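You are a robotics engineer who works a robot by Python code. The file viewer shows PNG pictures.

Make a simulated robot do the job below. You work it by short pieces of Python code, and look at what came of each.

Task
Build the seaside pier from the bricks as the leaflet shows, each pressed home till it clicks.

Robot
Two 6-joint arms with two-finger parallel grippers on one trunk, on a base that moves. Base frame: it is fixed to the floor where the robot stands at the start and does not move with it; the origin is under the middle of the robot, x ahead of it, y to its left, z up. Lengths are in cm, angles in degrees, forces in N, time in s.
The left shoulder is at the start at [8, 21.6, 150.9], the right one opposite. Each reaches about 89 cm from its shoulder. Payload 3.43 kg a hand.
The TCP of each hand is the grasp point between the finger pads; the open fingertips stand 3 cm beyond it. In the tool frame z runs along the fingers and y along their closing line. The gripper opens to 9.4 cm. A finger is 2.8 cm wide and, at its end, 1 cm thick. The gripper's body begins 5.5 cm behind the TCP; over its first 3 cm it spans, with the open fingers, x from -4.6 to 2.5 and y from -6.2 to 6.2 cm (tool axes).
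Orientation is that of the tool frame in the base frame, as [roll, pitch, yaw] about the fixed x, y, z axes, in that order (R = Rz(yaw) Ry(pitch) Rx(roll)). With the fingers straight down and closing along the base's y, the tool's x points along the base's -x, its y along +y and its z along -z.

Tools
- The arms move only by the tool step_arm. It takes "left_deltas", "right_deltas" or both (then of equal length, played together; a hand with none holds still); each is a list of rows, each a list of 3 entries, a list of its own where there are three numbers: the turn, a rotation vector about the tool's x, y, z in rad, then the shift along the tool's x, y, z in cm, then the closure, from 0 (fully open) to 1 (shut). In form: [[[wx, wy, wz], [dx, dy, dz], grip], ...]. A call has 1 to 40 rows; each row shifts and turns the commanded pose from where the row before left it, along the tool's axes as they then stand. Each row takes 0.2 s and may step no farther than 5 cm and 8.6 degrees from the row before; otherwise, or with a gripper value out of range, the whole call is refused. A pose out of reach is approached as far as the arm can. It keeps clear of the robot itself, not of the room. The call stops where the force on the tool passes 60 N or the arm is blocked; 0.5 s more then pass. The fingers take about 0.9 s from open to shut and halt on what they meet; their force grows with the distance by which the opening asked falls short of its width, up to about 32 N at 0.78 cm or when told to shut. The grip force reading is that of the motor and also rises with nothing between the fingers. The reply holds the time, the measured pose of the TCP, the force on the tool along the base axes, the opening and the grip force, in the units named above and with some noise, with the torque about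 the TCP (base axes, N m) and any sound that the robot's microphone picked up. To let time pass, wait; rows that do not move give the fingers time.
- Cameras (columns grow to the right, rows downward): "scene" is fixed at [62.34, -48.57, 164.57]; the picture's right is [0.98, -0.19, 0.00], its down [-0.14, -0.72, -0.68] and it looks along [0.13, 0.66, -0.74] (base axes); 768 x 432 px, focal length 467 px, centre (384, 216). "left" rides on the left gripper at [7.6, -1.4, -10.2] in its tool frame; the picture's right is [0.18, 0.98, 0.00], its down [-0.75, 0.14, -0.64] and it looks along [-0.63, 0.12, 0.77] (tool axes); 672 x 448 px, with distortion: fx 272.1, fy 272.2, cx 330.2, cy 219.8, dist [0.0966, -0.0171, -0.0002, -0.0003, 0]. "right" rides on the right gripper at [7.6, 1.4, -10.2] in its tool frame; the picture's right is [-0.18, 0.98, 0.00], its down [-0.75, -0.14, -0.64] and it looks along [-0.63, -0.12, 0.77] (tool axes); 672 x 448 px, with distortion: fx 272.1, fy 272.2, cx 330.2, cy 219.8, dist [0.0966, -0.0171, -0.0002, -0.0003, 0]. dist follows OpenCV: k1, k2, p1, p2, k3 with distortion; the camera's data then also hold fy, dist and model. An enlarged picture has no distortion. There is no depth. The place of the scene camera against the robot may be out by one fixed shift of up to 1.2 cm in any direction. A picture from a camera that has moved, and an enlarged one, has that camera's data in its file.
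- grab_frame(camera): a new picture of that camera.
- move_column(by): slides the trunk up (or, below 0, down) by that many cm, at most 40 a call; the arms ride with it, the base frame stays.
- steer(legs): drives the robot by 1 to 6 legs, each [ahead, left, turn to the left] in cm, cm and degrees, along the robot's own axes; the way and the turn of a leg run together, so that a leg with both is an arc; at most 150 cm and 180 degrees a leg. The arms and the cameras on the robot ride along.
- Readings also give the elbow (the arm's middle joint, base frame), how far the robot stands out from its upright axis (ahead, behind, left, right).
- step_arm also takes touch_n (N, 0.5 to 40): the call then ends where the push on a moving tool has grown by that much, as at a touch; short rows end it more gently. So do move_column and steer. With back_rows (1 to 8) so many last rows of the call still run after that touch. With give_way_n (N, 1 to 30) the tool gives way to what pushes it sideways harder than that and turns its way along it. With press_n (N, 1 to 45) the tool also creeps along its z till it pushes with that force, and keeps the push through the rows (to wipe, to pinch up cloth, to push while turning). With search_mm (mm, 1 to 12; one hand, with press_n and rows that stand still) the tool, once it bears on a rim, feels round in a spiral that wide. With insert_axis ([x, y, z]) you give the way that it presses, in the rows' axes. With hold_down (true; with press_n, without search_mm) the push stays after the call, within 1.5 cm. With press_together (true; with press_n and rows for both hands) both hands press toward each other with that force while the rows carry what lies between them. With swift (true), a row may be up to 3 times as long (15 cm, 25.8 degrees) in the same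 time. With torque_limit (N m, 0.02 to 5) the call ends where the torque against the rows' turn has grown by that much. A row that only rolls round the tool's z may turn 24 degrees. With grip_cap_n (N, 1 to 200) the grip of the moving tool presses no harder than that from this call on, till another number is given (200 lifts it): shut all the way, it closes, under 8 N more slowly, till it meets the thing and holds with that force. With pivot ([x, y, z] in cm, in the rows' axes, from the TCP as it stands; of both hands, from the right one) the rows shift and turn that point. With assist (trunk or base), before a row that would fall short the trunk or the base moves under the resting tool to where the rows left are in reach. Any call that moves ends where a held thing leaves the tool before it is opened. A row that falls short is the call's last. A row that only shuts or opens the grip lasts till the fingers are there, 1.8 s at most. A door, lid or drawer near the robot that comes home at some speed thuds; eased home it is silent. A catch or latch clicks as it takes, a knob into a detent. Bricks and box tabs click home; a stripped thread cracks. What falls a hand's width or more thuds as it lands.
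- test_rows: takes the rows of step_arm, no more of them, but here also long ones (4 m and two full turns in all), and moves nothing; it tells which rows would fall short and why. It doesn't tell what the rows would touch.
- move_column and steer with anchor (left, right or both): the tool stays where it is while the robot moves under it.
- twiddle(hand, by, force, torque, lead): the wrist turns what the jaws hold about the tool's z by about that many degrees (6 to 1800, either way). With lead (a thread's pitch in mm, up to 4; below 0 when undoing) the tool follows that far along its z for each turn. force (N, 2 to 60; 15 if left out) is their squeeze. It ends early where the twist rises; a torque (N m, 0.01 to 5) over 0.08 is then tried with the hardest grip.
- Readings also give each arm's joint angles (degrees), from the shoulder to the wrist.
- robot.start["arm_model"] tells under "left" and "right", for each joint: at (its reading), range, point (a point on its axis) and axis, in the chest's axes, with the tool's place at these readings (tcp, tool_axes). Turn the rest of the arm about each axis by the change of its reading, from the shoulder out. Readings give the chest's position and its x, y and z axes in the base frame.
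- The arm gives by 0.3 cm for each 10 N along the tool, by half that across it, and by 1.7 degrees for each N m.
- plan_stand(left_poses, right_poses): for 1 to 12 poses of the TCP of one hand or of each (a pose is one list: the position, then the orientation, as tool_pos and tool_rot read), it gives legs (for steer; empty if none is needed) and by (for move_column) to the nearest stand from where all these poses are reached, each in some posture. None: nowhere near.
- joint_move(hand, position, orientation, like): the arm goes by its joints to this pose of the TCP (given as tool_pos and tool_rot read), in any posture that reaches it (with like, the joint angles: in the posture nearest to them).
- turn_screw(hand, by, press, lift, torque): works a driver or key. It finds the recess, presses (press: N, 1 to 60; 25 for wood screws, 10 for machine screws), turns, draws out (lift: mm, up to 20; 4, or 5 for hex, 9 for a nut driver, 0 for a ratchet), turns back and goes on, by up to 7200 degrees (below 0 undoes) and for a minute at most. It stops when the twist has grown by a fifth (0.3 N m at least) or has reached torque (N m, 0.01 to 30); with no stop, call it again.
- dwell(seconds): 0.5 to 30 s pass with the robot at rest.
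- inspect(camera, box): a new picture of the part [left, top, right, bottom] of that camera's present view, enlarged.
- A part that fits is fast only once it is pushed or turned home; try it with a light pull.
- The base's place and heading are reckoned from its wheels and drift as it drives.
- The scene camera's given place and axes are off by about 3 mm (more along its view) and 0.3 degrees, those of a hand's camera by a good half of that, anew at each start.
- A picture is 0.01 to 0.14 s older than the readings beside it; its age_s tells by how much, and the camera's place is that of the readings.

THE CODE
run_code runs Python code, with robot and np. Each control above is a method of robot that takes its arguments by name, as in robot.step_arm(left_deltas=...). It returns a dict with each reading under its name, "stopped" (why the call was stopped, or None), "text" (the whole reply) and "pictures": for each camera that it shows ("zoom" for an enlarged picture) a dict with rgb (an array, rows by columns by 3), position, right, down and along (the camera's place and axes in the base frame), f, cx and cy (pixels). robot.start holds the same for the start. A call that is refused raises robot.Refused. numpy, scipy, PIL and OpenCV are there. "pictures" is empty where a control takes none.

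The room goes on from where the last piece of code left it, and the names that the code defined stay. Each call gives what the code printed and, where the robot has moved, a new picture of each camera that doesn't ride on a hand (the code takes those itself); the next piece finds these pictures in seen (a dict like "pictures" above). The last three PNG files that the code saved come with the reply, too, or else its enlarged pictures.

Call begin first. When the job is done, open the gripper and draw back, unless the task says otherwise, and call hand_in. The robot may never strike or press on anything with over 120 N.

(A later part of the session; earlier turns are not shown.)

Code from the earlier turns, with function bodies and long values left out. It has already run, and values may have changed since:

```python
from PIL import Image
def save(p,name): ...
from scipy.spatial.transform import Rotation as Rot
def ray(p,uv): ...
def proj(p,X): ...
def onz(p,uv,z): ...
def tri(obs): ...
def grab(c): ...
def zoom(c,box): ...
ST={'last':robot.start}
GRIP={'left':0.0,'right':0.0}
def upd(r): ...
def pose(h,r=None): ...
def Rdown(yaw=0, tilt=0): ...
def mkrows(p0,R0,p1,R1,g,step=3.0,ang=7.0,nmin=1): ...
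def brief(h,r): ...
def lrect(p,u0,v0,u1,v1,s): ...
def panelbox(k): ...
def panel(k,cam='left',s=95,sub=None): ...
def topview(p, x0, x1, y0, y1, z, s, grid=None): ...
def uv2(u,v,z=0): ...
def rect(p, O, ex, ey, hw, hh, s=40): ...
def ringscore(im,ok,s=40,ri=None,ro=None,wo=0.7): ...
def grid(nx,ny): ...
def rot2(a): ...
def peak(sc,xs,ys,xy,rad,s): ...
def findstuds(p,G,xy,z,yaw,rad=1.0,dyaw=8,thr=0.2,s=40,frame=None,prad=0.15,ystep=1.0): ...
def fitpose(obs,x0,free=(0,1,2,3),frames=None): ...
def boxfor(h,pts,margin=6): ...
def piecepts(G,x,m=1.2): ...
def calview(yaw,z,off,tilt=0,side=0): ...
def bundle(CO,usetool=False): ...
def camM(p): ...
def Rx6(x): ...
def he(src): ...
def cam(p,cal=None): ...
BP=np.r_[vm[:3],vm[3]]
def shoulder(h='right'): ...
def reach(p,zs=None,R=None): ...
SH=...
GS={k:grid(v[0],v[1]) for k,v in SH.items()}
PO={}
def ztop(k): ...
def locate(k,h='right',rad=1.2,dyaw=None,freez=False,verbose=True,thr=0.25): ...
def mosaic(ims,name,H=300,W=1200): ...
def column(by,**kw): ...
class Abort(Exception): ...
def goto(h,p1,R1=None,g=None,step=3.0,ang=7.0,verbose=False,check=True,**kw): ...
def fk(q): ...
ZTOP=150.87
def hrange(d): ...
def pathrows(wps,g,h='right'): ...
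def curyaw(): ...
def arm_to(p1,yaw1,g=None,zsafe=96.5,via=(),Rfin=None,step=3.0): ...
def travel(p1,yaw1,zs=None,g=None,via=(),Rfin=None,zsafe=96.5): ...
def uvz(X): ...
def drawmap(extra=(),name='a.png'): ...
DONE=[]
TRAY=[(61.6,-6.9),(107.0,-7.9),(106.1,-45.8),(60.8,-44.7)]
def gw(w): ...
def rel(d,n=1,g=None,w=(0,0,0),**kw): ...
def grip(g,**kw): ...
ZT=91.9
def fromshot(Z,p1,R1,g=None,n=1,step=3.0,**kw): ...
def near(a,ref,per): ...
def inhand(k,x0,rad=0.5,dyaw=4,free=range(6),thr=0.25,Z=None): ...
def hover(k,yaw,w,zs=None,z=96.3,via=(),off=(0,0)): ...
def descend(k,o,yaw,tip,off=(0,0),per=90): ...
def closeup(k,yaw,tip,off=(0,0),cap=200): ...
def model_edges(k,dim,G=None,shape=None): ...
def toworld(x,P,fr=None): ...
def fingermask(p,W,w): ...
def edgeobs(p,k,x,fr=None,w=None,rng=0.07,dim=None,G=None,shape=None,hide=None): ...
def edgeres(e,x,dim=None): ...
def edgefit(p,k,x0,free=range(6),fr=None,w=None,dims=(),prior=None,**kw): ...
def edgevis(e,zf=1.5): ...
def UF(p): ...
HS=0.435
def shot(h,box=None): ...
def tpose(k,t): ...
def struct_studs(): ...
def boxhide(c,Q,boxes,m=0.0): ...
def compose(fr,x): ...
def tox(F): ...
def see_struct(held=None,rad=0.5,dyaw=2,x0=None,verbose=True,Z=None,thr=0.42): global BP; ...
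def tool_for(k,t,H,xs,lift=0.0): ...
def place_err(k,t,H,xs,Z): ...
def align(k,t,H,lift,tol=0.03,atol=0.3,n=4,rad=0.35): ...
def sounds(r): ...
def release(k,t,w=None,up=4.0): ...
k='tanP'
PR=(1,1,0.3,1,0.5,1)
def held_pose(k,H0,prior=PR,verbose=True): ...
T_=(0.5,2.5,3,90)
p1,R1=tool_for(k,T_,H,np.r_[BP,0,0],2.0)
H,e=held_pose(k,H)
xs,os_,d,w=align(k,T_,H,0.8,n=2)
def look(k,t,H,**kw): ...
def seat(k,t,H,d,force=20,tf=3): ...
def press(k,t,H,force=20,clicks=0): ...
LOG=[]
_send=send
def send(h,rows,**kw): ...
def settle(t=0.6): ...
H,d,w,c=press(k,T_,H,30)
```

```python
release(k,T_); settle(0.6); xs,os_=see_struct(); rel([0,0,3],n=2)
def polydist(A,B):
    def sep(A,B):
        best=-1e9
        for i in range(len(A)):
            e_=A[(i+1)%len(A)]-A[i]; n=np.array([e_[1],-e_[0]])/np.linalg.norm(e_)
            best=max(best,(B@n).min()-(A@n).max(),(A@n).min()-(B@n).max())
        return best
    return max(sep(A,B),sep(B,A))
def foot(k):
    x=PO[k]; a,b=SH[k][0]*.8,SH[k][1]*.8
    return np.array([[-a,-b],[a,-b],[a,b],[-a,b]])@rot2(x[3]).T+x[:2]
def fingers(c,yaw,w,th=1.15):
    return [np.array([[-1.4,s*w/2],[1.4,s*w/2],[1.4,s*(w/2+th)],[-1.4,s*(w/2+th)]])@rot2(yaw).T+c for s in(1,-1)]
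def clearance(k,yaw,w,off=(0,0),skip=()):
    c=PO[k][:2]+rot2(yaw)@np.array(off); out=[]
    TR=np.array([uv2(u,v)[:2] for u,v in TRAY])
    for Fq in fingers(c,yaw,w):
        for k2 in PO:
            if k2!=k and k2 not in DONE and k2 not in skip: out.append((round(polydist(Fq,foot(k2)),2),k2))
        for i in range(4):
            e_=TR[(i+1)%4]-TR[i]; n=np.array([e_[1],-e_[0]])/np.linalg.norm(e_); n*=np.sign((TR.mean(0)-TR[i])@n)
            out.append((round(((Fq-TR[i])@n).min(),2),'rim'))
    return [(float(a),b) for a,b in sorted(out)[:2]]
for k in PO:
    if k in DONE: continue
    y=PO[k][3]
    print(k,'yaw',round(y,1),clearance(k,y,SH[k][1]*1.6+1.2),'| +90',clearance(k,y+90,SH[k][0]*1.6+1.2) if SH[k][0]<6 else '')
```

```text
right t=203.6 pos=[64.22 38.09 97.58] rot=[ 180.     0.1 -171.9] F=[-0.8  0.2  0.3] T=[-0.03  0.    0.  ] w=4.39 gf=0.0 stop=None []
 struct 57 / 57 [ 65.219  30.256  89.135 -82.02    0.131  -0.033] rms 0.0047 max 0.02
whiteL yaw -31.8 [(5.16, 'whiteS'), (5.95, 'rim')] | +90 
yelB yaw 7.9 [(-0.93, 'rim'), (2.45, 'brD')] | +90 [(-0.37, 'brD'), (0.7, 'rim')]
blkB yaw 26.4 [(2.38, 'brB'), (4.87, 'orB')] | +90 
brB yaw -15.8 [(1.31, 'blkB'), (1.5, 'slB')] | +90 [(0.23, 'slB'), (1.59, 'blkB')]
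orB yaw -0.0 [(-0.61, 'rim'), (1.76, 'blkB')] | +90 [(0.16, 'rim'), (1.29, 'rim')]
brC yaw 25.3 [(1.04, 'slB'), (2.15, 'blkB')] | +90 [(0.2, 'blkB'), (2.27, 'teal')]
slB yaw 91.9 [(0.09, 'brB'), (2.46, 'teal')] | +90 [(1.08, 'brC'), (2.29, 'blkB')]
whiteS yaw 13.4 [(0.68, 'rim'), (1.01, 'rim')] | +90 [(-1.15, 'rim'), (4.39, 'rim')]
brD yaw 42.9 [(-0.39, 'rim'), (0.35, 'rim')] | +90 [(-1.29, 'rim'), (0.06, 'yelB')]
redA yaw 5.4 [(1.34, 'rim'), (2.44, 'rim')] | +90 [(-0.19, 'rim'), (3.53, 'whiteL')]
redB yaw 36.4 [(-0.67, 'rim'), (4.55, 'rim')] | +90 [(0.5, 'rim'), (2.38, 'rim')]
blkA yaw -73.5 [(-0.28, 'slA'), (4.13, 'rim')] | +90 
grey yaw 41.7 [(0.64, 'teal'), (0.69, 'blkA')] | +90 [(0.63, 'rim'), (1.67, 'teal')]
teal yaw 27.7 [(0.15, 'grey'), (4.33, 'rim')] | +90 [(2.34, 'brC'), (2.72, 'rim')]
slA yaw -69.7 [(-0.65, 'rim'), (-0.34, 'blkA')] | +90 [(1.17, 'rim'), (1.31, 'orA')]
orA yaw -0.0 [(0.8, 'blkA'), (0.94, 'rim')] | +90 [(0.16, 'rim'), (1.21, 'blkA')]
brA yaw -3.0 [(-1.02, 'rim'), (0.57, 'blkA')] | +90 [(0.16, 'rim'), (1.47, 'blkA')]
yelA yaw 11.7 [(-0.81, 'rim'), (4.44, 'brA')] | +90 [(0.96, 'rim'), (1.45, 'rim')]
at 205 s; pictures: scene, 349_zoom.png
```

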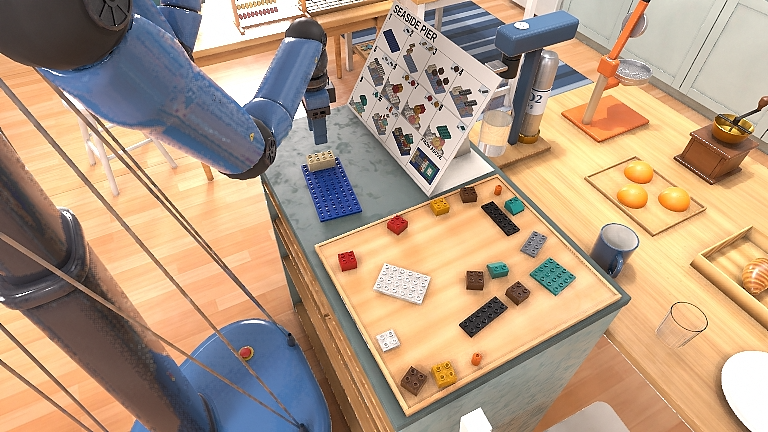

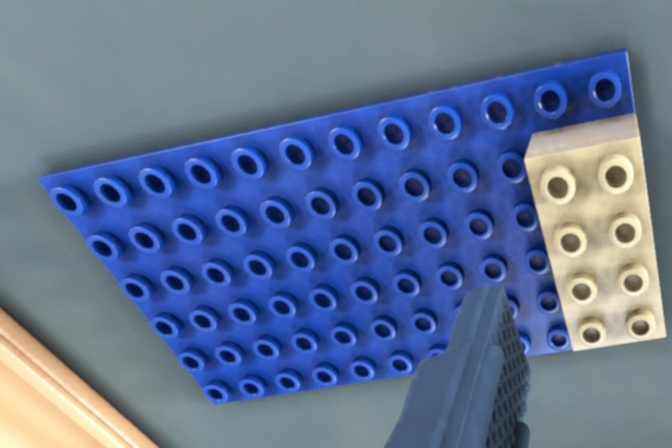

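```python
def zs_for(p):
    d=reach([p[0],p[1],92])[0]; return min(ZTOP,ZT+20.5+hrange(d)[1]-1.0)
def fetch(k,yaw,w,tip,off=(0,0),via=(),zs=None,cap=200):
    per=90 if (SH[k][0]==SH[k][1] and k[:2]!='sl') else 180 if k[:2]!='sl' else 360
    if k[:2]=='or': PO[k][3]=yaw
    elif per<360: PO[k][3]=near(PO[k][3],yaw,per)
    zs=zs or zs_for(PO[k]); z=ztop(k)+5.2
    o=hover(k,yaw,w,zs=zs,z=z,via=via,off=off)
    yaw,o2=descend(k,o,yaw,tip,off=off)
    r=grip(1.0,grip_cap_n=cap); r=settle(0.5); print(brief('right',r))
    H,e=held_pose(k,np.array([-off[0],-off[1],ztop(k)-ZT-tip,near(PO[k][3]-yaw,0,360),0,0]),prior=(1,1,0.1,1,0.3,0.5))
    r=rel([0,0,3.2],n=6); settle(0.5); H,e=held_pose(k,H)
    Image.fromarray(edgevis(e,1)).save('b.png')
    return H
def carry(k,t,H,yaw,zc=None,via=(),step=2.0):
    p1,R1=tool_for(k,t,H,np.r_[BP,0,0],2.2); p,R=pose('right')
    zc=max(zc or 0,p1[2]+1,99)
    dz=ZTOP-shoulder()[2]
    if dz>1:
        r=column(dz); settle(0.5); H,e=held_pose(k,H)
    p,R=pose('right'); vs=[np.r_[np.array(v)[:2],max(zc,(p[2]+zc)/2)] for v in via]
    if p[2]<zc-0.5: vs=[np.r_[p[:2]*0.85+p1[:2]*0.15,zc]]+vs
    arm_to(np.r_[p1[:2],zc],yaw,via=vs,step=step); settle(0.8); H,e=held_pose(k,H)
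    xs,os_=see_struct((k,H),rad=0.6,dyaw=2)
    p1,R1=tool_for(k,t,H,xs,1.6); r=fromshot(os_['p'],p1,R1,step=0.45,n=2,touch_n=4)
    if r['stopped']: raise Abort(r['text'])
    settle(0.6); H,e=held_pose(k,H)
    xs,os_,d,w=align(k,t,H,0.75,tol=0.05,atol=0.5,n=3)
    Image.fromarray(os_['vis']).save('a.png'); Image.fromarray(edgevis(e,1)).save('b.png')
    return H,d
k='brB'; T_=(4.5,4.5,0,90)
H=fetch(k,-15.8,4.7,0.72)
H,d=carry(k,T_,H,8)
```

```text
brB 4 / 4 [ 89.209  -2.322  91.32  -15.765] 0.0052 sc 0.73
brB 4 / 4 [ 89.181  -2.305  91.32  -15.786] 0.0109 sc 0.72
right t=214.3 pos=[89.26 -2.42 92.47] rot=[-180.     0.1  164.5] F=[0.1 0.5 0.1] T=[ 0.05  0.01 -0.01] w=4.66 gf=0.0 stop=None
right t=216.0 pos=[89.24 -2.47 92.51] rot=[-179.9    0.2  164.5] F=[-0.3  0.8  0. ] T=[-0.01 -0.02  0.02] w=3.05 gf=32.1 stop=None
 held brB [ 0.105 -0.031 -1.338 -0.17   0.036  0.427] n 291 inl 0.81
 held brB [ 0.112 -0.029 -1.348 -0.131  0.088  0.437] n 289 inl 0.82
 held brB [ 0.106 -0.03  -1.33  -0.259  0.078  0.663] n 212 inl 0.67
 struct 62 / 62 [ 65.283  30.169  89.131 -82.005   0.061  -0.059] rms 0.0053 max 0.013
 held brB [ 0.054 -0.023 -1.272 -0.055  0.054  0.32 ] n 216 inl 0.75
 struct 55 / 55 [ 65.244  30.088  89.121 -82.043   0.172  -0.041] rms 0.0053 max 0.016
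  err [-0.031  0.032  1.749] [0.115 0.006 0.54 ]
  err [-0.016 -0.019  0.704] [0.073 0.003 0.044]
at 229 s; pictures: scene, a.png, b.png
```

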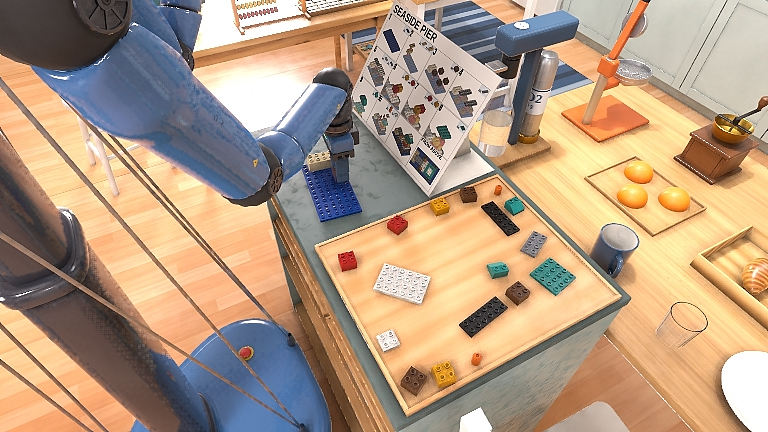

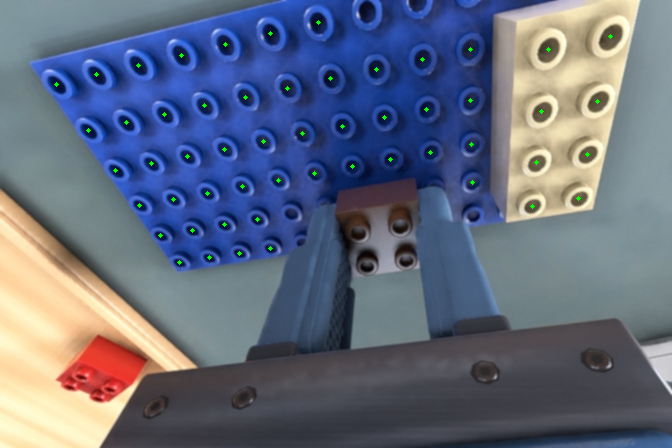

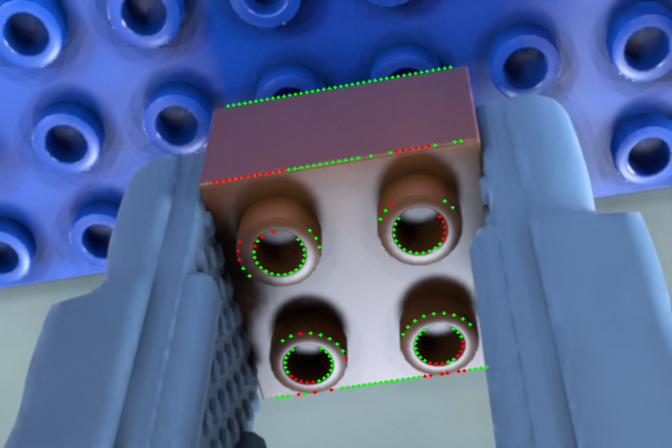

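```python
def seat(k,t,H,d,force=25,tf=3,lim=0.11):
    r=rel([0,0,-(d[2]+0.1)],n=int((d[2]+0.1)/0.05),touch_n=tf); print(brief('right',r)[:130])
    clicks=r['text'].count('click'); r=settle(0.5); print('  F',r['right_mean force'])
    H,e,os_,d,w=look(k,t,H)
    if np.abs(d[:2]).max()>lim or (abs(w[2])>1.2 and k[:2]!='or') or d[2]>0.47:
        Image.fromarray(edgevis(e,1)).save('b.png'); ST['H']=H; raise Abort('not entered')
    return press(k,t,H,force,clicks)
H,d,w,c=seat(k,T_,H,d,20)
if c: release(k,T_); settle(0.6); xs,os_=see_struct(); Image.fromarray(os_['vis']).save('a.png')
```

```text
right t=231.6 pos=[68.06 32.18 92.6 ] rot=[-180.     0.5 -171.9] F=[ 1.1 -0.4  0.9] T=[-0.03  0.    0.01] w=3.05 gf=32.3 stop=stop
  F [0.24, -0.38, 0.78]
 held brB [ 0.042 -0.021 -1.257 -0.064  0.067  0.107] n 213 inl 0.83
  look [0.012 0.059 0.269] [ 0.297 -0.015  0.017] plate [ 65.121  30.247  89.172 -82.034] 55
   >> 237.0 heard: click
right t=237.0 pos=[68.09 32.2  92.22] rot=[-180.     0.5 -171.9] F=[0.  0.7 2.8] T=[-0.07  0.   -0.03] w=3.05 gf=32.4 stop=stopped in row 22 (right ha ['heard: click']
  F [0.19, -0.3, 3.65]
 held brB [ 0.047 -0.022 -1.266 -0.085  0.08  -0.012] n 214 inl 0.83
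  look [ 0.012  0.075 -0.06 ] [ 0.419 -0.015 -0.011] plate [ 65.137  30.184  89.079 -81.983] 53
  clicks 1
right t=240.4 pos=[68.02 32.21 96.31] rot=[-180.     0.5 -171.9] F=[-0.6  0.1  0.3] T=[ 0.   -0.03  0.01] w=4.33 gf=0.0 stop=None []
 struct 58 / 60 [ 65.127  30.285  89.186 -82.05    0.137  -0.098] rms 0.0066 max 0.032
at 241 s; pictures: scene, b.png, a.png
```

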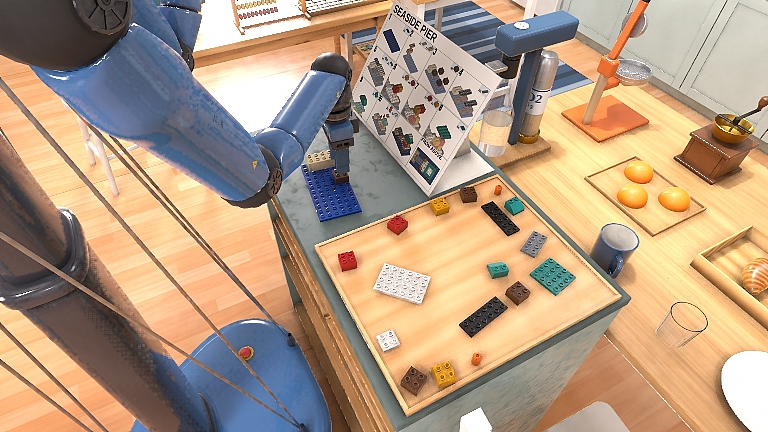

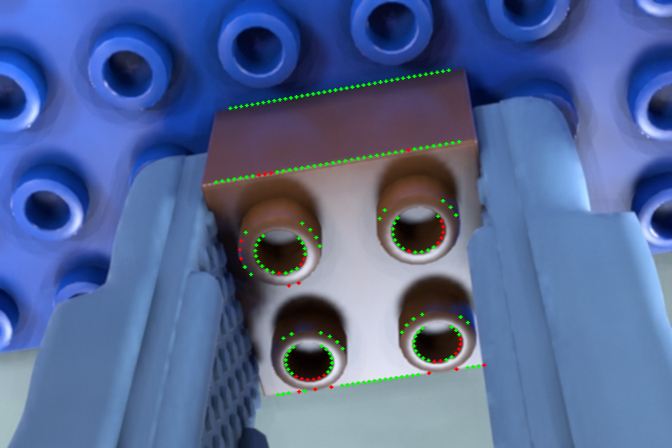

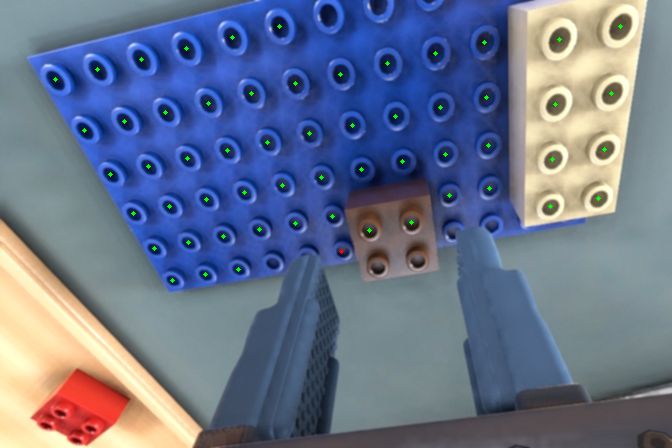

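```python
def finish(k,t,H,d,force=20,w=None,up=4.0):
    H,d,w_,c=seat(k,t,H,d,force); ST['H']=H
    if not c: raise Abort('no click')
    release(k,t,w,up); settle(0.6); xs,os_=see_struct(); Image.fromarray(os_['vis']).save('a.png')
    return H
def liftto(z):
    p,R=pose('right')
    if p[2]<z: rel([0,0,z-p[2]],n=2)
liftto(99.5)
k='brC'; T_=(9.5,4.5,0,90)
H=fetch(k,25.3,4.5,0.72,via=[uv2(76,-12,100)])
H,d=carry(k,T_,H,8,via=[uv2(76,-12)])
H=finish(k,T_,H,d)
```

```text
brC 4 / 4 [96.271 -6.636 91.32  25.254] 0.0173 sc 0.37
brC 3 / 4 [96.284 -6.674 91.32  25.238] 0.0186 sc 0.3
right t=251.3 pos=[96.4  -6.69 92.65] rot=[-179.9    0.2 -154.8] F=[-0.9  0.1 -0.1] T=[-0.01 -0.02 -0.01] w=4.52 gf=0.2 stop=None
right t=252.9 pos=[96.35 -6.8  92.67] rot=[-179.9    0.2 -154.8] F=[0.6 0.6 0.9] T=[ 0.   -0.05  0.01] w=3.03 gf=32.0 stop=None
 held brC [-0.063 -0.022 -1.41  -0.244  0.012 -0.199] n 234 inl 0.73
 held brC [-0.058 -0.023 -1.422 -0.218  0.063 -0.463] n 235 inl 0.75
 held brC [-0.016 -0.029 -1.455 -0.246  0.012  0.257] n 201 inl 0.7
 struct 46 / 46 [ 65.189  30.225  89.16  -82.015   0.128  -0.193] rms 0.0068 max 0.021
 held brC [-0.074 -0.019 -1.384 -0.168 -0.009  0.026] n 221 inl 0.77
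 struct 39 / 39 [ 65.116  30.255  89.076 -81.937   0.075  -0.266] rms 0.0063 max 0.026
  err [ 0.06  -0.065  1.64 ] [0.247 0.118 0.011]
  err [-0.028  0.02   0.749] [0.266 0.143 0.012]
right t=268.8 pos=[69.22 24.35 92.87] rot=[ 179.9    0.  -171.6] F=[0.2 0.5 0.8] T=[-0.01  0.02  0.01] w=3.04 gf=32.1 stop=stopped
  F [-0.3, 0.19, 0.85]
 held brC [-0.079 -0.02  -1.378 -0.142  0.018 -0.032] n 221 inl 0.82
  look [-0.063 -0.02   0.385] [-0.055  0.166  0.053] plate [ 65.139  30.2    89.17  -81.93 ] 37
right t=272.8 pos=[69.56 24.57 92.8 ] rot=[ 179.9    0.1 -171.6] F=[-0.2  1.1  3. ] T=[-0.02  0.   -0.02] w=3.04 gf=31.9 stop=stopped in row 15 (right []
  F [0.21, 0.61, 2.89]
 held brC [-0.078 -0.02  -1.379 -0.123  0.04  -0.047] n 221 inl 0.81
  look [-0.114  0.056  0.375] [-0.059  0.22   0.084] plate [ 65.158  30.292  89.112 -81.997] 37
  clicks 0
Traceback (most recent call last):
  File "code49", line 14, in <module>
    H=finish(k,T_,H,d)
  File "code49", line 4, in finish
    if not c: raise Abort('no click')
              ^^^^^^^^^^^^^^^^^^^^^^^
Abort: no click
at 273 s; pictures: scene, a.png, b.png
```

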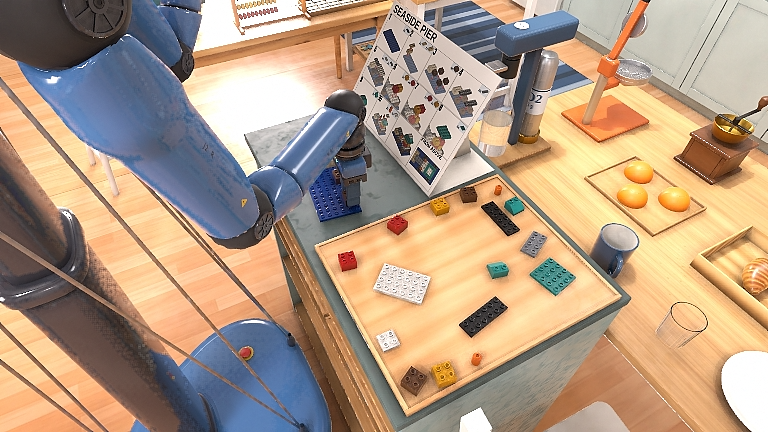

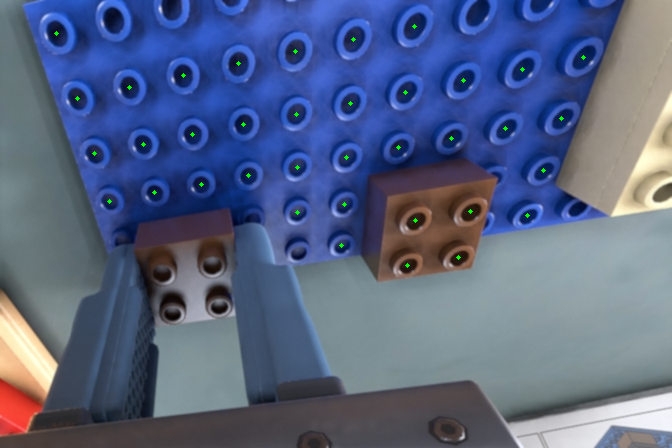

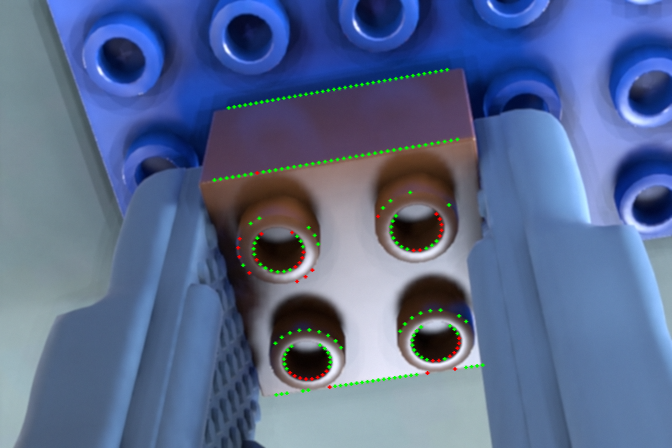

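```python
H=ST['H']
def nudge(d,n=2,**kw):
    Rs=Rot.from_euler('z',BP[3],degrees=True).as_matrix(); return rel(Rs@np.array(d,float),n=n,**kw)
def peek(k,t,H):
    xs,os_=see_struct((k,H),verbose=False,rad=0.3,dyaw=1); d,w=place_err(k,t,H,xs,os_['p']); return d,w
nudge([0,0,0.35]); settle(0.6); print(peek(k,T_,H))
for dd in ([0.05,0,0],[0.05,0,0],[0.05,0,0],[-0.05,0,0],[0,0.05,0],[0,0.05,0],[0,-0.05,0],[0,-0.05,0]):
    nudge(dd); settle(0.6); print(dd,peek(k,T_,H))
```

```text
(array([-0.019,  0.031,  0.596]), array([-0.041,  0.176,  0.067]))
[0.05, 0, 0] (array([-0.028,  0.031,  0.593]), array([-0.024,  0.186,  0.066]))
[0.05, 0, 0] (array([-0.026,  0.031,  0.587]), array([-0.032,  0.188,  0.073]))
[0.05, 0, 0] (array([0.054, 0.015, 0.657]), array([-0.053,  0.193,  0.073]))
[-0.05, 0, 0] (array([0.034, 0.032, 0.639]), array([-0.029,  0.188,  0.067]))
[0, 0.05, 0] (array([0.04, 0.03, 0.63]), array([-0.029,  0.198,  0.073]))
[0, 0.05, 0] (array([0.022, 0.049, 0.606]), array([-0.012,  0.192,  0.068]))
[0, -0.05, 0] (array([0.024, 0.046, 0.601]), array([-0.047,  0.192,  0.073]))
[0, -0.05, 0] (array([0.026, 0.049, 0.601]), array([-0.008,  0.191,  0.074]))
at 283 s; pictures: scene, 453_zoom.png, 456_zoom.png, 459_zoom.png
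```

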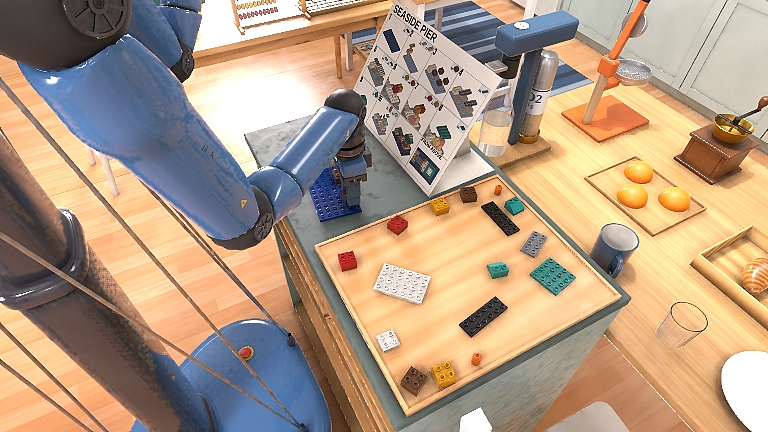

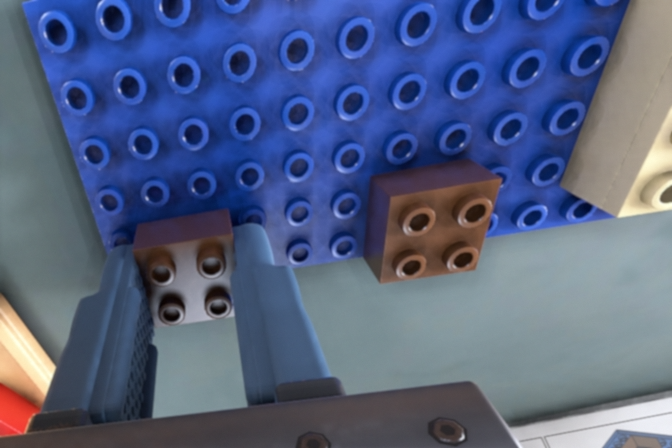

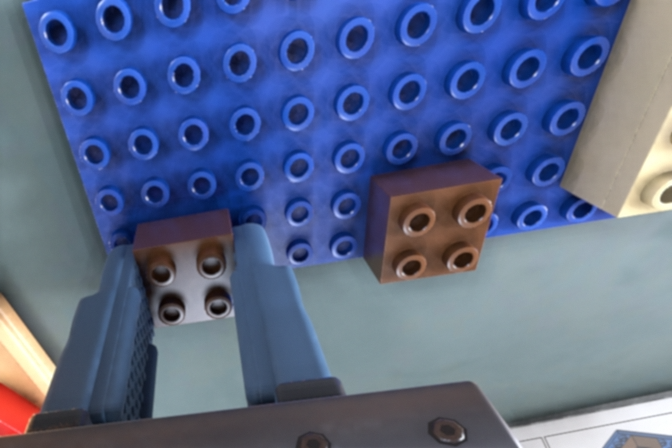

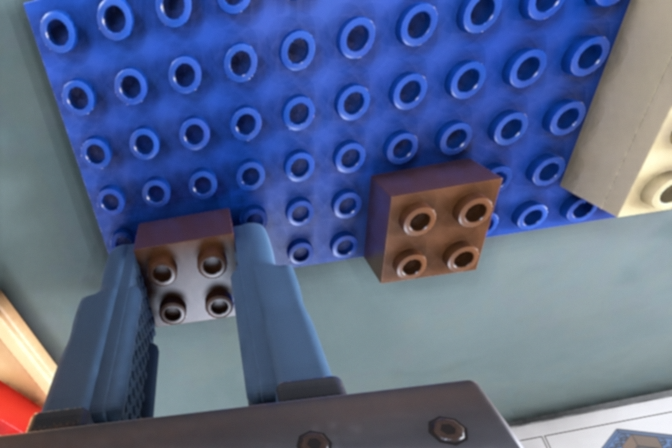

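```python
def spiral(k,t,H,force=20,mm=2):
    g=GRIP['right']; r=send('right',[[[0,0,0],[0,0,0],g]]*3,press_n=force,search_mm=mm)
    print(brief('right',r)[:130]); print([l for l in r['text'].split('\n') if not l.startswith(('left','right','time','trunk','robot','stands','chest'))])
    c=r['text'].count('heard: click'); r=settle(0.5); print('  F',r['right_mean force']); c+=r['text'].count('heard: click')
    H,e,os_,d,w=look(k,t,H); Image.fromarray(edgevis(e,1)).save('b.png')
    return H,d,w,c
r=rel([0,0,-0.7],n=14,touch_n=3); settle(0.5)
H,e,os_,d,w=look(k,T_,H)
H,d,w,c=spiral(k,T_,H,20,2)
```

```text
held brC [-0.077 -0.021 -1.38  -0.056  0.067 -0.059] n 224 inl 0.8
  look [0.014 0.057 0.285] [-0.024  0.174  0.185] plate [ 65.109  30.24   89.176 -82.137] 37
   >> 294.8 heard: click
right t=294.8 pos=[69.4  24.44 92.38] rot=[ 179.9    0.1 -171.4] F=[-0.9  1.2  2.8] T=[-0.04  0.01  0.  ] w=3.04 gf=32.2 stop=stop
['the right tool went since the first touch: [0.18, 0.09, -0.3]', 'heard: click', 'stopped in row 3 (right hand): it sank and bears again, or is held from two sides; the commanded pose is now the measured one']
  F [0.38, 0.55, 2.67]
 held brC [-0.073 -0.021 -1.385 -0.029  0.082 -0.145] n 222 inl 0.83
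  look [ 0.016  0.063 -0.052] [0.086 0.087 0.186] plate [ 65.154  30.278  89.105 -81.784] 36
at 295 s; pictures: scene, b.png
```

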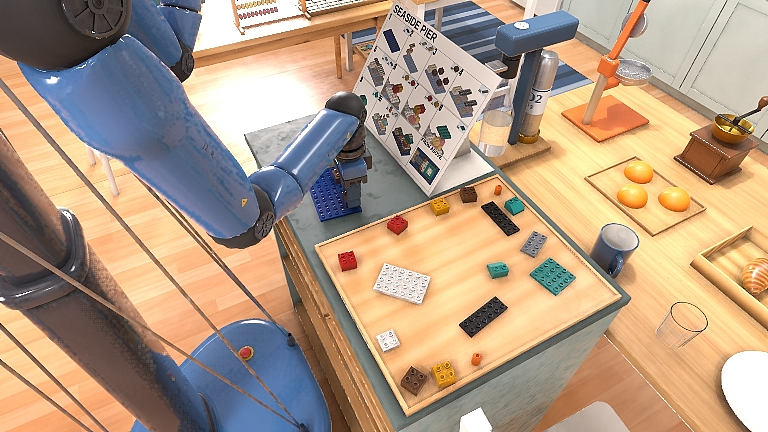

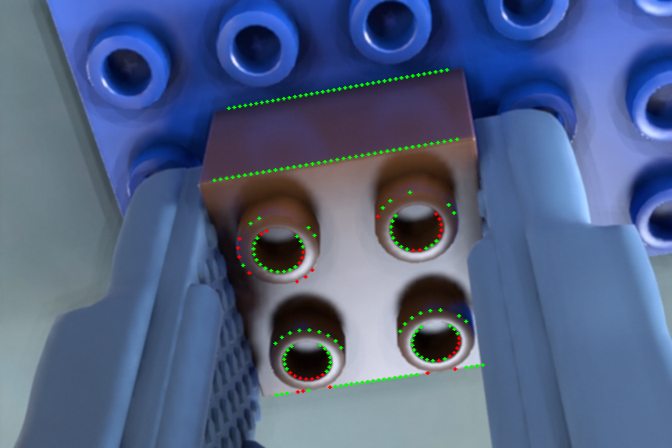

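```python
release(k,T_); settle(0.6); xs,os_=see_struct(); liftto(99.5)
k='brD'
o=hover(k,42.9,4.3,z=96.5,zs=ZTOP)
Pe=shot('right',[170,0,470,200]); save(Pe,'a.png')
travel(uv2(66,-37,96.5),-72); settle(0.8)
Pf=shot('right',[220,50,520,250]); save(Pf,'b.png')
```

```text
right t=298.2 pos=[69.33 24.33 96.41] rot=[ 179.9    0.2 -171.5] F=[-0.4 -0.7 -0.6] T=[0. 0. 0.] w=4.33 gf=0.1 stop=None []
 struct 45 / 47 [ 65.179  30.232  89.206 -81.722   0.097  -0.229] rms 0.0096 max 0.04
brD 4 / 4 [ 72.786 -19.349  91.32   42.882] 0.0047 sc 0.65
at 310 s; pictures: scene, a.png, b.png
```

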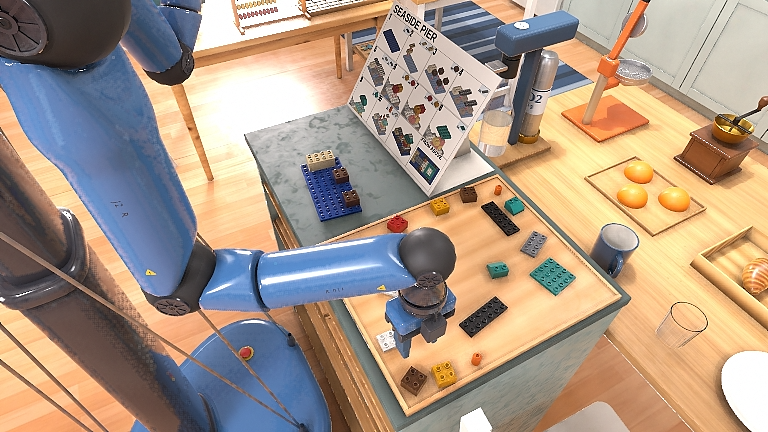

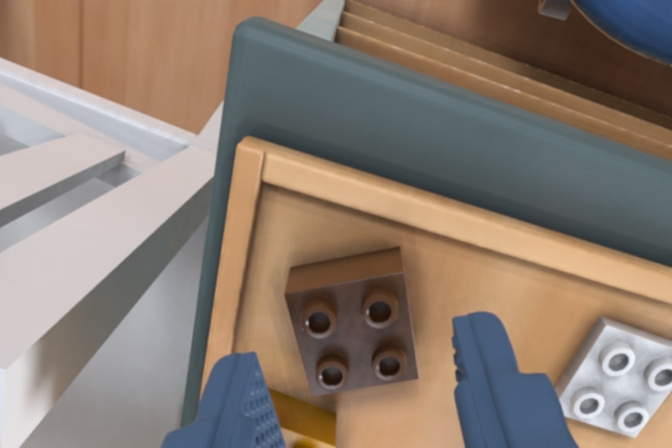

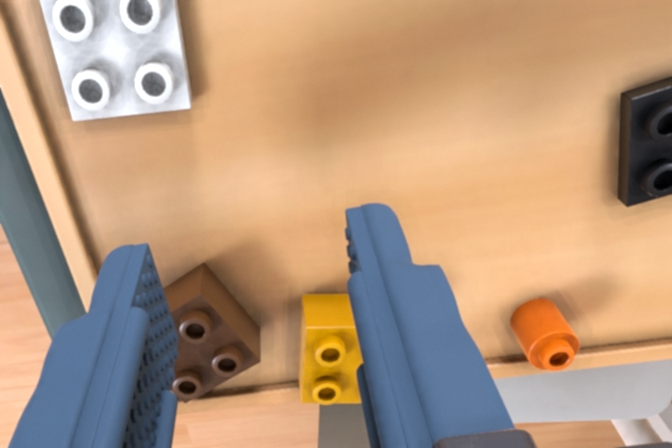

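```python
for z in (88.95,89.2,89.45,89.7,89.95):
    a=uvz(onz(Pe,[(222,260),(209,350)],z)); b=uvz(onz(Pf,[(250,394),(600,367)],z))
    c=uvz(onz(Pe,[(400,181),(600,242)],z)); d_=uvz(onz(Pf,[(20,147),(60,240)],z))
    print(z,a[:,:2].ravel(),b[:,:2].ravel(),'|',c[:,:2].ravel(),d_[:,:2].ravel())
print('inner',uvz(onz(Pe,[(262,182),(400,219),(600,279),(238,330)],89.4)))
print('inner bottom',uvz(onz(Pf,[(260,386),(620,345)],88.95)))
```

```text
88.95 [ 62.793 -44.855  65.68  -44.935] [ 64.502 -44.555  77.247 -45.589] | [ 59.605 -40.595  59.752 -34.782] [ 59.81  -34.273  59.845 -37.211]
89.2 [ 62.692 -44.825  65.539 -44.905] [ 64.542 -44.339  77.108 -45.359] | [ 59.55  -40.626  59.695 -34.896] [ 59.915 -34.202  59.95  -37.098]
89.45 [ 62.592 -44.796  65.398 -44.875] [ 64.582 -44.124  76.968 -45.128] | [ 59.495 -40.657  59.638 -35.01 ] [ 60.021 -34.131  60.055 -36.986]
89.7 [ 62.492 -44.767  65.256 -44.844] [ 64.621 -43.908  76.828 -44.898] | [ 59.44  -40.688  59.581 -35.123] [ 60.127 -34.06   60.16  -36.873]
89.95 [ 62.392 -44.738  65.115 -44.814] [ 64.661 -43.692  76.689 -44.668] | [ 59.385 -40.72   59.524 -35.237] [ 60.232 -33.988  60.266 -36.761]
inner [[ 60.382 -44.038  89.4  ]
 [ 60.393 -40.386  89.4  ]
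 [ 60.573 -34.494  89.4  ]
 [ 64.566 -44.116  89.4  ]]
inner bottom [[ 64.94  -44.233  88.95 ]
 [ 77.773 -44.672  88.95 ]]
at 310 s; pictures: none, as the robot has not moved
```

```python
def finish(k,t,H,d,force=20,w=None,up=4.0,mm=2):
    L=d[2]+0.05
    r=rel([0,0,-L],n=int(L/0.05),touch_n=3); print(brief('right',r)[:130]); settle(0.5)
    H,e,os_,d,w_=look(k,t,H); ST['H']=H
    if np.abs(d[:2]).max()>0.2 or d[2]>0.55: raise Abort('off at the touch')
    H,d,w_,c=spiral(k,t,H,force,mm); ST['H']=H
    if not c or abs(d[2])>0.12: raise Abort('no click')
    release(k,t,w,up); settle(0.6); xs,os_=see_struct(); Image.fromarray(os_['vis']).save('a.png')
    return H
k='brD'; T_=(4.5,0.5,0,90)
H=fetch(k,42.9,4.3,0.75,zs=ZTOP)
H,d=carry(k,T_,H,8,via=[uv2(72,-20)])
H=finish(k,T_,H,d)
```

```text
brD 4 / 4 [ 72.804 -19.273  91.32   42.874] 0.0056 sc 0.66
brD 4 / 4 [ 72.931 -19.236  91.32   42.982] 0.0137 sc 0.55
right t=318.8 pos=[ 72.97 -19.35  92.55] rot=[-179.8    0.  -136.8] F=[-0.1 -0.3  0.3] T=[ 0.01 -0.03  0.03] w=4.33 gf=0.0 stop=None
right t=320.3 pos=[ 72.99 -19.33  92.58] rot=[-179.8    0.  -136.8] F=[0.2 0.  0.1] T=[0.01 0.01 0.  ] w=3.04 gf=32.0 stop=None
 held brD [ 0.08  -0.021 -1.273  0.306 -0.057 -0.281] n 253 inl 0.75
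 held brD [ 0.089 -0.022 -1.291  0.245 -0.074 -0.338] n 259 inl 0.71
 held brD [ 0.08  -0.026 -1.266  0.19  -0.047 -0.557] n 229 inl 0.72
 struct 37 / 37 [ 65.227  30.294  89.063 -81.673   0.105  -0.054] rms 0.0051 max 0.017
 held brD [ 0.036 -0.016 -1.193  0.119  0.049 -0.404] n 239 inl 0.84
 struct 25 / 25 [ 65.291  30.266  89.239 -81.686   0.131  -0.145] rms 0.008 max 0.048
  err [-0.023 -0.061  1.68 ] [-0.381  0.214 -0.39 ]
  err [0.034 0.027 0.73 ] [ 0.235 -0.026  0.124]
right t=337.4 pos=[61.75 31.46 92.64] rot=[ 180.    -0.1 -171.6] F=[0.7 0.7 0.8] T=[-0.03  0.01  0.  ] w=3.06 gf=31.9 stop=stopped
 held brD [ 0.042 -0.017 -1.205  0.082  0.114 -0.253] n 229 inl 0.86
  look [0.007 0.059 0.291] [ 0.081  0.015 -0.022] plate [ 65.192  30.351  89.25  -81.564] 23
   >> 342.0 heard: click
right t=342.0 pos=[62.   31.54 92.29] rot=[-179.9    0.1 -171.5] F=[0.7 1.  1.7] T=[-0.02  0.06  0.01] w=3.06 gf=31.6 stop=stopped
['the right tool went since the first touch: [0.23, 0.12, -0.3]', 'heard: click', 'stopped in row 3 (right hand): it sank and bears again, or is held from two sides; the commanded pose is now the measured one']
  F [0.02, 0.06, 1.02]
 held brD [ 0.075 -0.025 -1.26   0.119  0.101 -0.656] n 237 inl 0.75
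  look [ 0.018  0.11  -0.094] [ 0.782 -0.18  -0.026] plate [ 65.34   30.422  89.145 -81.455] 23
right t=345.3 pos=[61.9  31.4  96.23] rot=[-179.9    0.1 -171.5] F=[0.2 0.  0.2] T=[-0.02 -0.02 -0.04] w=4.33 gf=0.0 stop=None []
 struct 37 / 38 [ 65.384  30.36   89.213 -81.539   0.139  -0.143] rms 0.0106 max 0.037
at 346 s; pictures: scene, b.png, a.png
```

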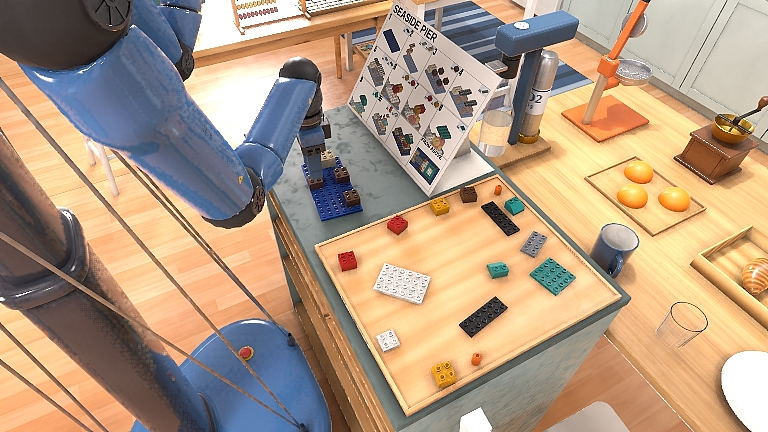

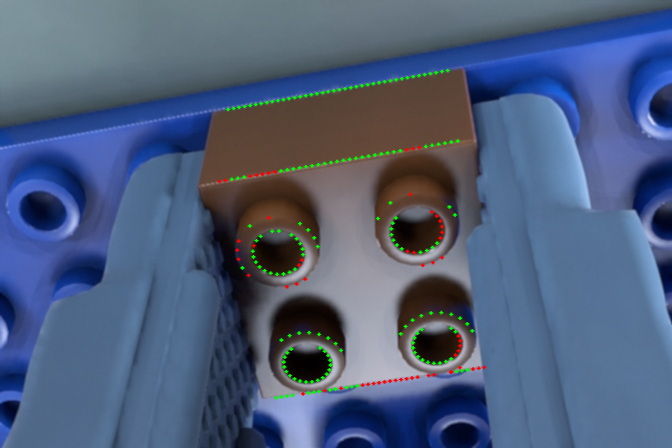

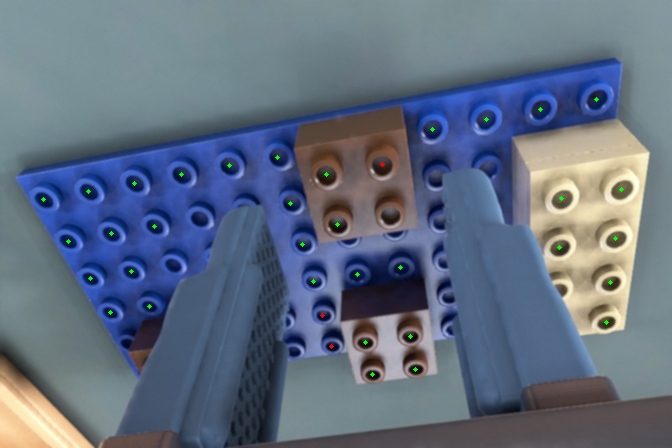

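```python
liftto(100)
k='brA'; yaw=87.0; PO[k][3]=near(PO[k][3],yaw,90); Rt_=Rdown(yaw,22)
def tilted_tcp(c,Rt_,tip,back=0): return np.array([c[0],c[1],88.92+tip])-(3+back)*Rt_[:,2]
ph=tilted_tcp(PO[k],Rt_,0.85,6); print(uvz(ph),reach(tilted_tcp(PO[k],Rt_,0.85),R=Rt_))
travel(uv2(84,-18,101),yaw,g=gw(4.8),via=[uv2(74,-8,101)])
travel(ph,yaw,zs=139,Rfin=Rt_); settle(1)
x,o=locate(k,rad=0.6,dyaw=4); PO[k]=x
save(shot('right'),'a.png'); save(zoom('scene',[400,60,560,220]),'b.png'); print(ST['last']['right_joint angles'])
```

```text
[[ 95.963 -13.442  98.115]] (np.float64(55.438625176132476), np.float64(38.97469741768049), np.float64(67.76775191947465), np.float64(-26.789879430030613))
brA 4 / 4 [95.47  20.186 91.32  87.029] 0.007 sc 0.74
[-2.5, 33.3, 0.0, 75.3, 20.0, -98.9, -61.9]
at 354 s; pictures: scene, a.png, b.png
```

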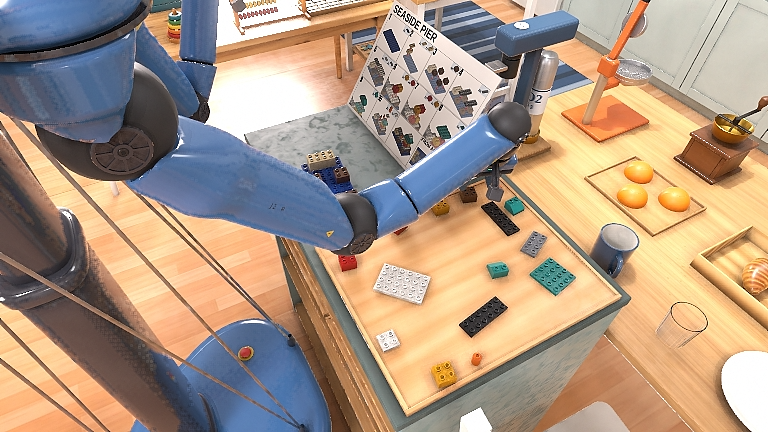

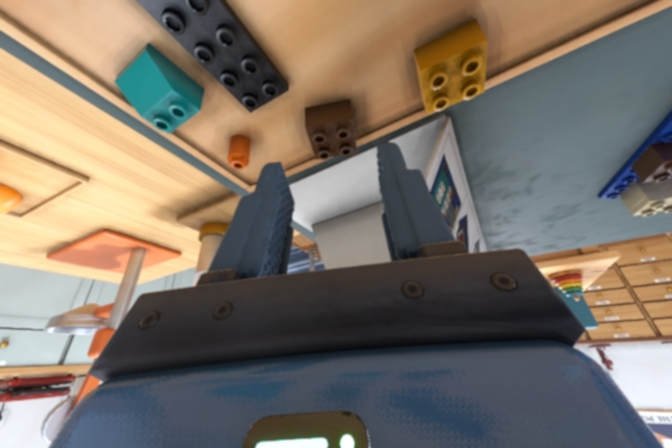

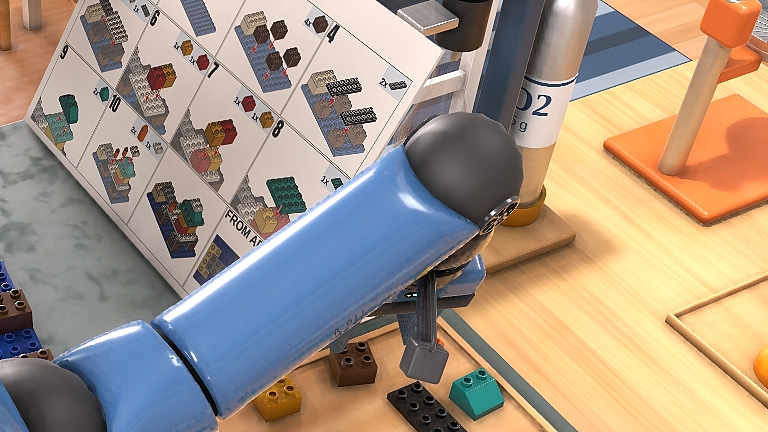

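```python
def shift_piece(k,o,Rt_,tip,dest):
    r=fromshot(o['p'],tilted_tcp(PO[k],Rt_,tip,2.2),Rt_,step=0.4,touch_n=3); print(brief('right',r))
    if r['stopped']: raise Abort('touch')
    settle(0.5); x,o=locate(k,rad=0.4,dyaw=(0.01 if k[:2]=='or' else 2)); PO[k]=x
    r=fromshot(o['p'],tilted_tcp(PO[k],Rt_,tip,0),Rt_,step=0.25,touch_n=3); print(brief('right',r))
    if r['stopped']: raise Abort('touch')
    save(shot('right'),'a.png')
    r=grip(1.0); r=settle(0.5); print(brief('right',r)); p0,_=pose('right')
    r=rel(-Rt_[:,2]*3.5,n=7); d=np.r_[dest[:2]-PO[k][:2],0]
    r=goto('right',p0+d+[0,0,3.2],Rt_,step=1.5)
    r=goto('right',p0+d+[0,0,0.6],Rt_,step=1.0)
    r=rel([0,0,-1.2],n=16,touch_n=2.5); print(brief('right',r))
    r=grip(gw(ST['last']['right_width']+1.8)); settle(0.5)
    r=rel(-Rt_[:,2]*5,n=6); PO[k][:2]=dest[:2]; settle(0.6)
    x,o=locate(k,rad=0.8,dyaw=(0.01 if k[:2]=='or' else 6)); PO[k]=x
    save(shot('right'),'b.png')
shift_piece(k,o,Rt_,0.85,uv2(88,-19))
```

```text
right t=356.5 pos=[95.45 18.27 94.61] rot=[-179.8   21.6  -92.9] F=[-0.4  0.4  0.3] T=[ 0.   -0.02 -0.02] w=4.86 gf=0.0 stop=None
brA 4 / 4 [95.532 20.176 91.32  86.924] 0.0046 sc 0.69
right t=359.3 pos=[95.24 19.02 92.55] rot=[-179.8   22.1  -93. ] F=[ 0.2 -0.6 -0.3] T=[-0.02  0.01  0.01] w=4.86 gf=0.1 stop=None
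right t=360.8 pos=[95.37 19.01 92.4 ] rot=[179.8  22.2 -93. ] F=[0.2 0.3 0.2] T=[0.03 0.01 0.02] w=3.08 gf=32.0 stop=None
right t=368.4 pos=[89.59  7.86 92.56] rot=[-179.7   21.6  -92.8] F=[-0.1  0.   0.9] T=[0.   0.03 0.01] w=3.08 gf=31.8 stop=stopped in row 11 (right hand): the force on the tool changed by as much as was asked; the commanded pose now lies on the row's line, as far along as the tool got
brA 4 / 4 [89.609  8.969 91.32  86.225] 0.0035 sc 0.68
at 372 s; pictures: scene, a.png, b.png
```

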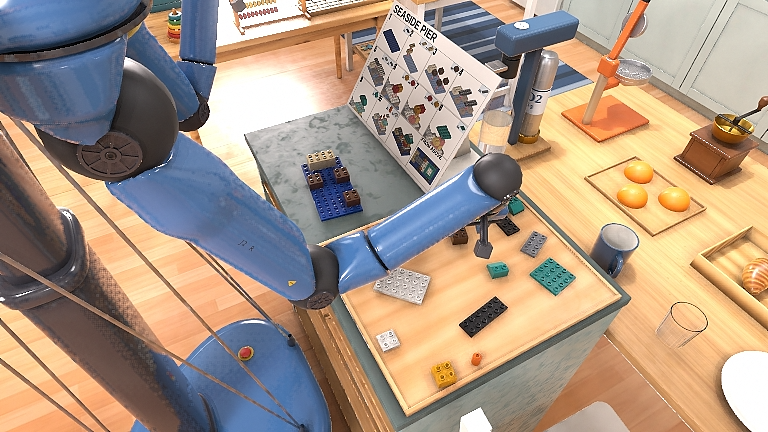

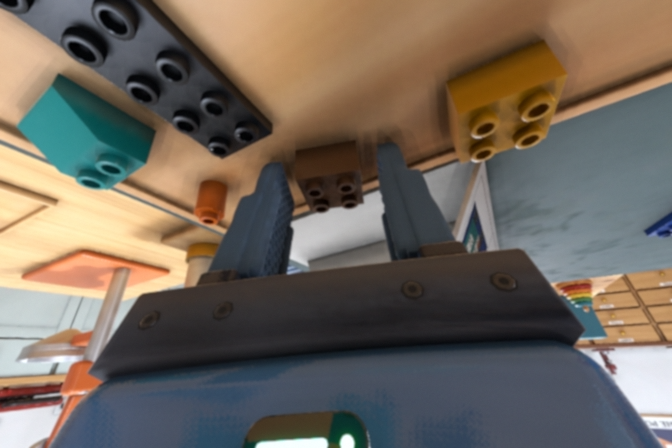

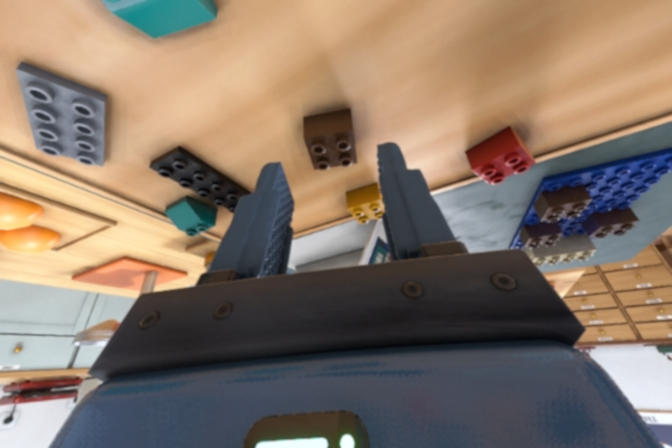

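```python
k='brA'; T_=(9.5,0.5,0,90)
H=fetch(k,-3.8,4.8,0.75,zs=147)
H,d=carry(k,T_,H,8.5,via=[uv2(76,-12)])
H=finish(k,T_,H,d)
```

```text
brA 4 / 4 [89.648  9.043 91.32  -3.852] 0.0086 sc 0.61
brA 4 / 4 [89.691  8.995 91.32  -3.873] 0.0124 sc 0.56
right t=381.7 pos=[89.66  9.01 92.67] rot=[179.8  -0.3 175.8] F=[0.8 0.9 0.9] T=[-0.04  0.04  0.02] w=4.89 gf=0.1 stop=None
right t=383.4 pos=[89.69  8.96 92.71] rot=[179.9  -0.3 175.8] F=[ 1.1  0.2 -0.4] T=[-0.03  0.02  0.03] w=3.01 gf=31.7 stop=None
 held brA [ 0.014 -0.029 -1.42  -0.028  0.006 -0.1  ] n 257 inl 0.74
 held brA [ 0.026 -0.033 -1.444 -0.001  0.    -0.224] n 267 inl 0.75
 held brA [ 0.026 -0.031 -1.447 -0.019  0.    -0.276] n 266 inl 0.76
 held brA [ 0.002 -0.024 -1.393  0.014 -0.009 -0.244] n 210 inl 0.7
 struct 42 / 42 [ 65.337  30.419  89.216 -81.595   0.04    0.037] rms 0.0085 max 0.024
 held brA [-0.063 -0.014 -1.308  0.044  0.092 -0.706] n 237 inl 0.83
 struct 31 / 31 [ 65.397  30.387  89.187 -81.574  -0.088  -0.075] rms 0.0099 max 0.028
  err [-0.043 -0.095  1.635] [0.585 0.249 0.004]
  err [0.03  0.037 0.747] [-0.117 -0.059  0.511]
  err [0.022 0.047 0.817] [-0.184 -0.028  0.033]
right t=401.1 pos=[63.03 23.56 92.87] rot=[-179.7   -0.9 -171.6] F=[0.  0.3 0. ] T=[ 0.01 -0.03 -0.01] w=3.01 gf=32.0 stop=stopped
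 held brA [-0.046 -0.018 -1.345  0.09   0.081 -0.564] n 231 inl 0.83
  look [0.008 0.008 0.352] [-0.312 -0.086  0.069] plate [ 65.253  30.362  89.149 -81.656] 22
   >> 413.7 heard: click
right t=413.7 pos=[63.36 23.6  92.41] rot=[-180.    -0.6 -172.5] F=[ 0.3 -0.6  1.6] T=[-0.04 -0.02 -0.01] w=3.01 gf=32.0 stop=stop
['the right tool went since the first touch: [0.18, 0.09, -0.28]', 'heard: click', 'stopped in row 3 (right hand): it sank and bears again, or is held from two sides; the commanded pose is now the measured one']
  F [-0.07, 0.03, 0.62]
 held brA [-0.033 -0.021 -1.364  0.043  0.12  -1.068] n 236 inl 0.78
  look [ 0.002  0.101 -0.075] [0.38  0.112 0.299] plate [ 65.557  30.349  89.169 -82.789] 23
right t=416.9 pos=[63.26 23.59 96.42] rot=[-180.    -0.5 -172.5] F=[ 0.6 -0.4  0. ] T=[ 0.01 -0.02 -0.03] w=4.34 gf=0.0 stop=None []
 struct 45 / 46 [ 65.524  30.406  89.223 -82.768  -0.02   -0.016] rms 0.0118 max 0.042
at 418 s; pictures: scene, b.png, a.png
```

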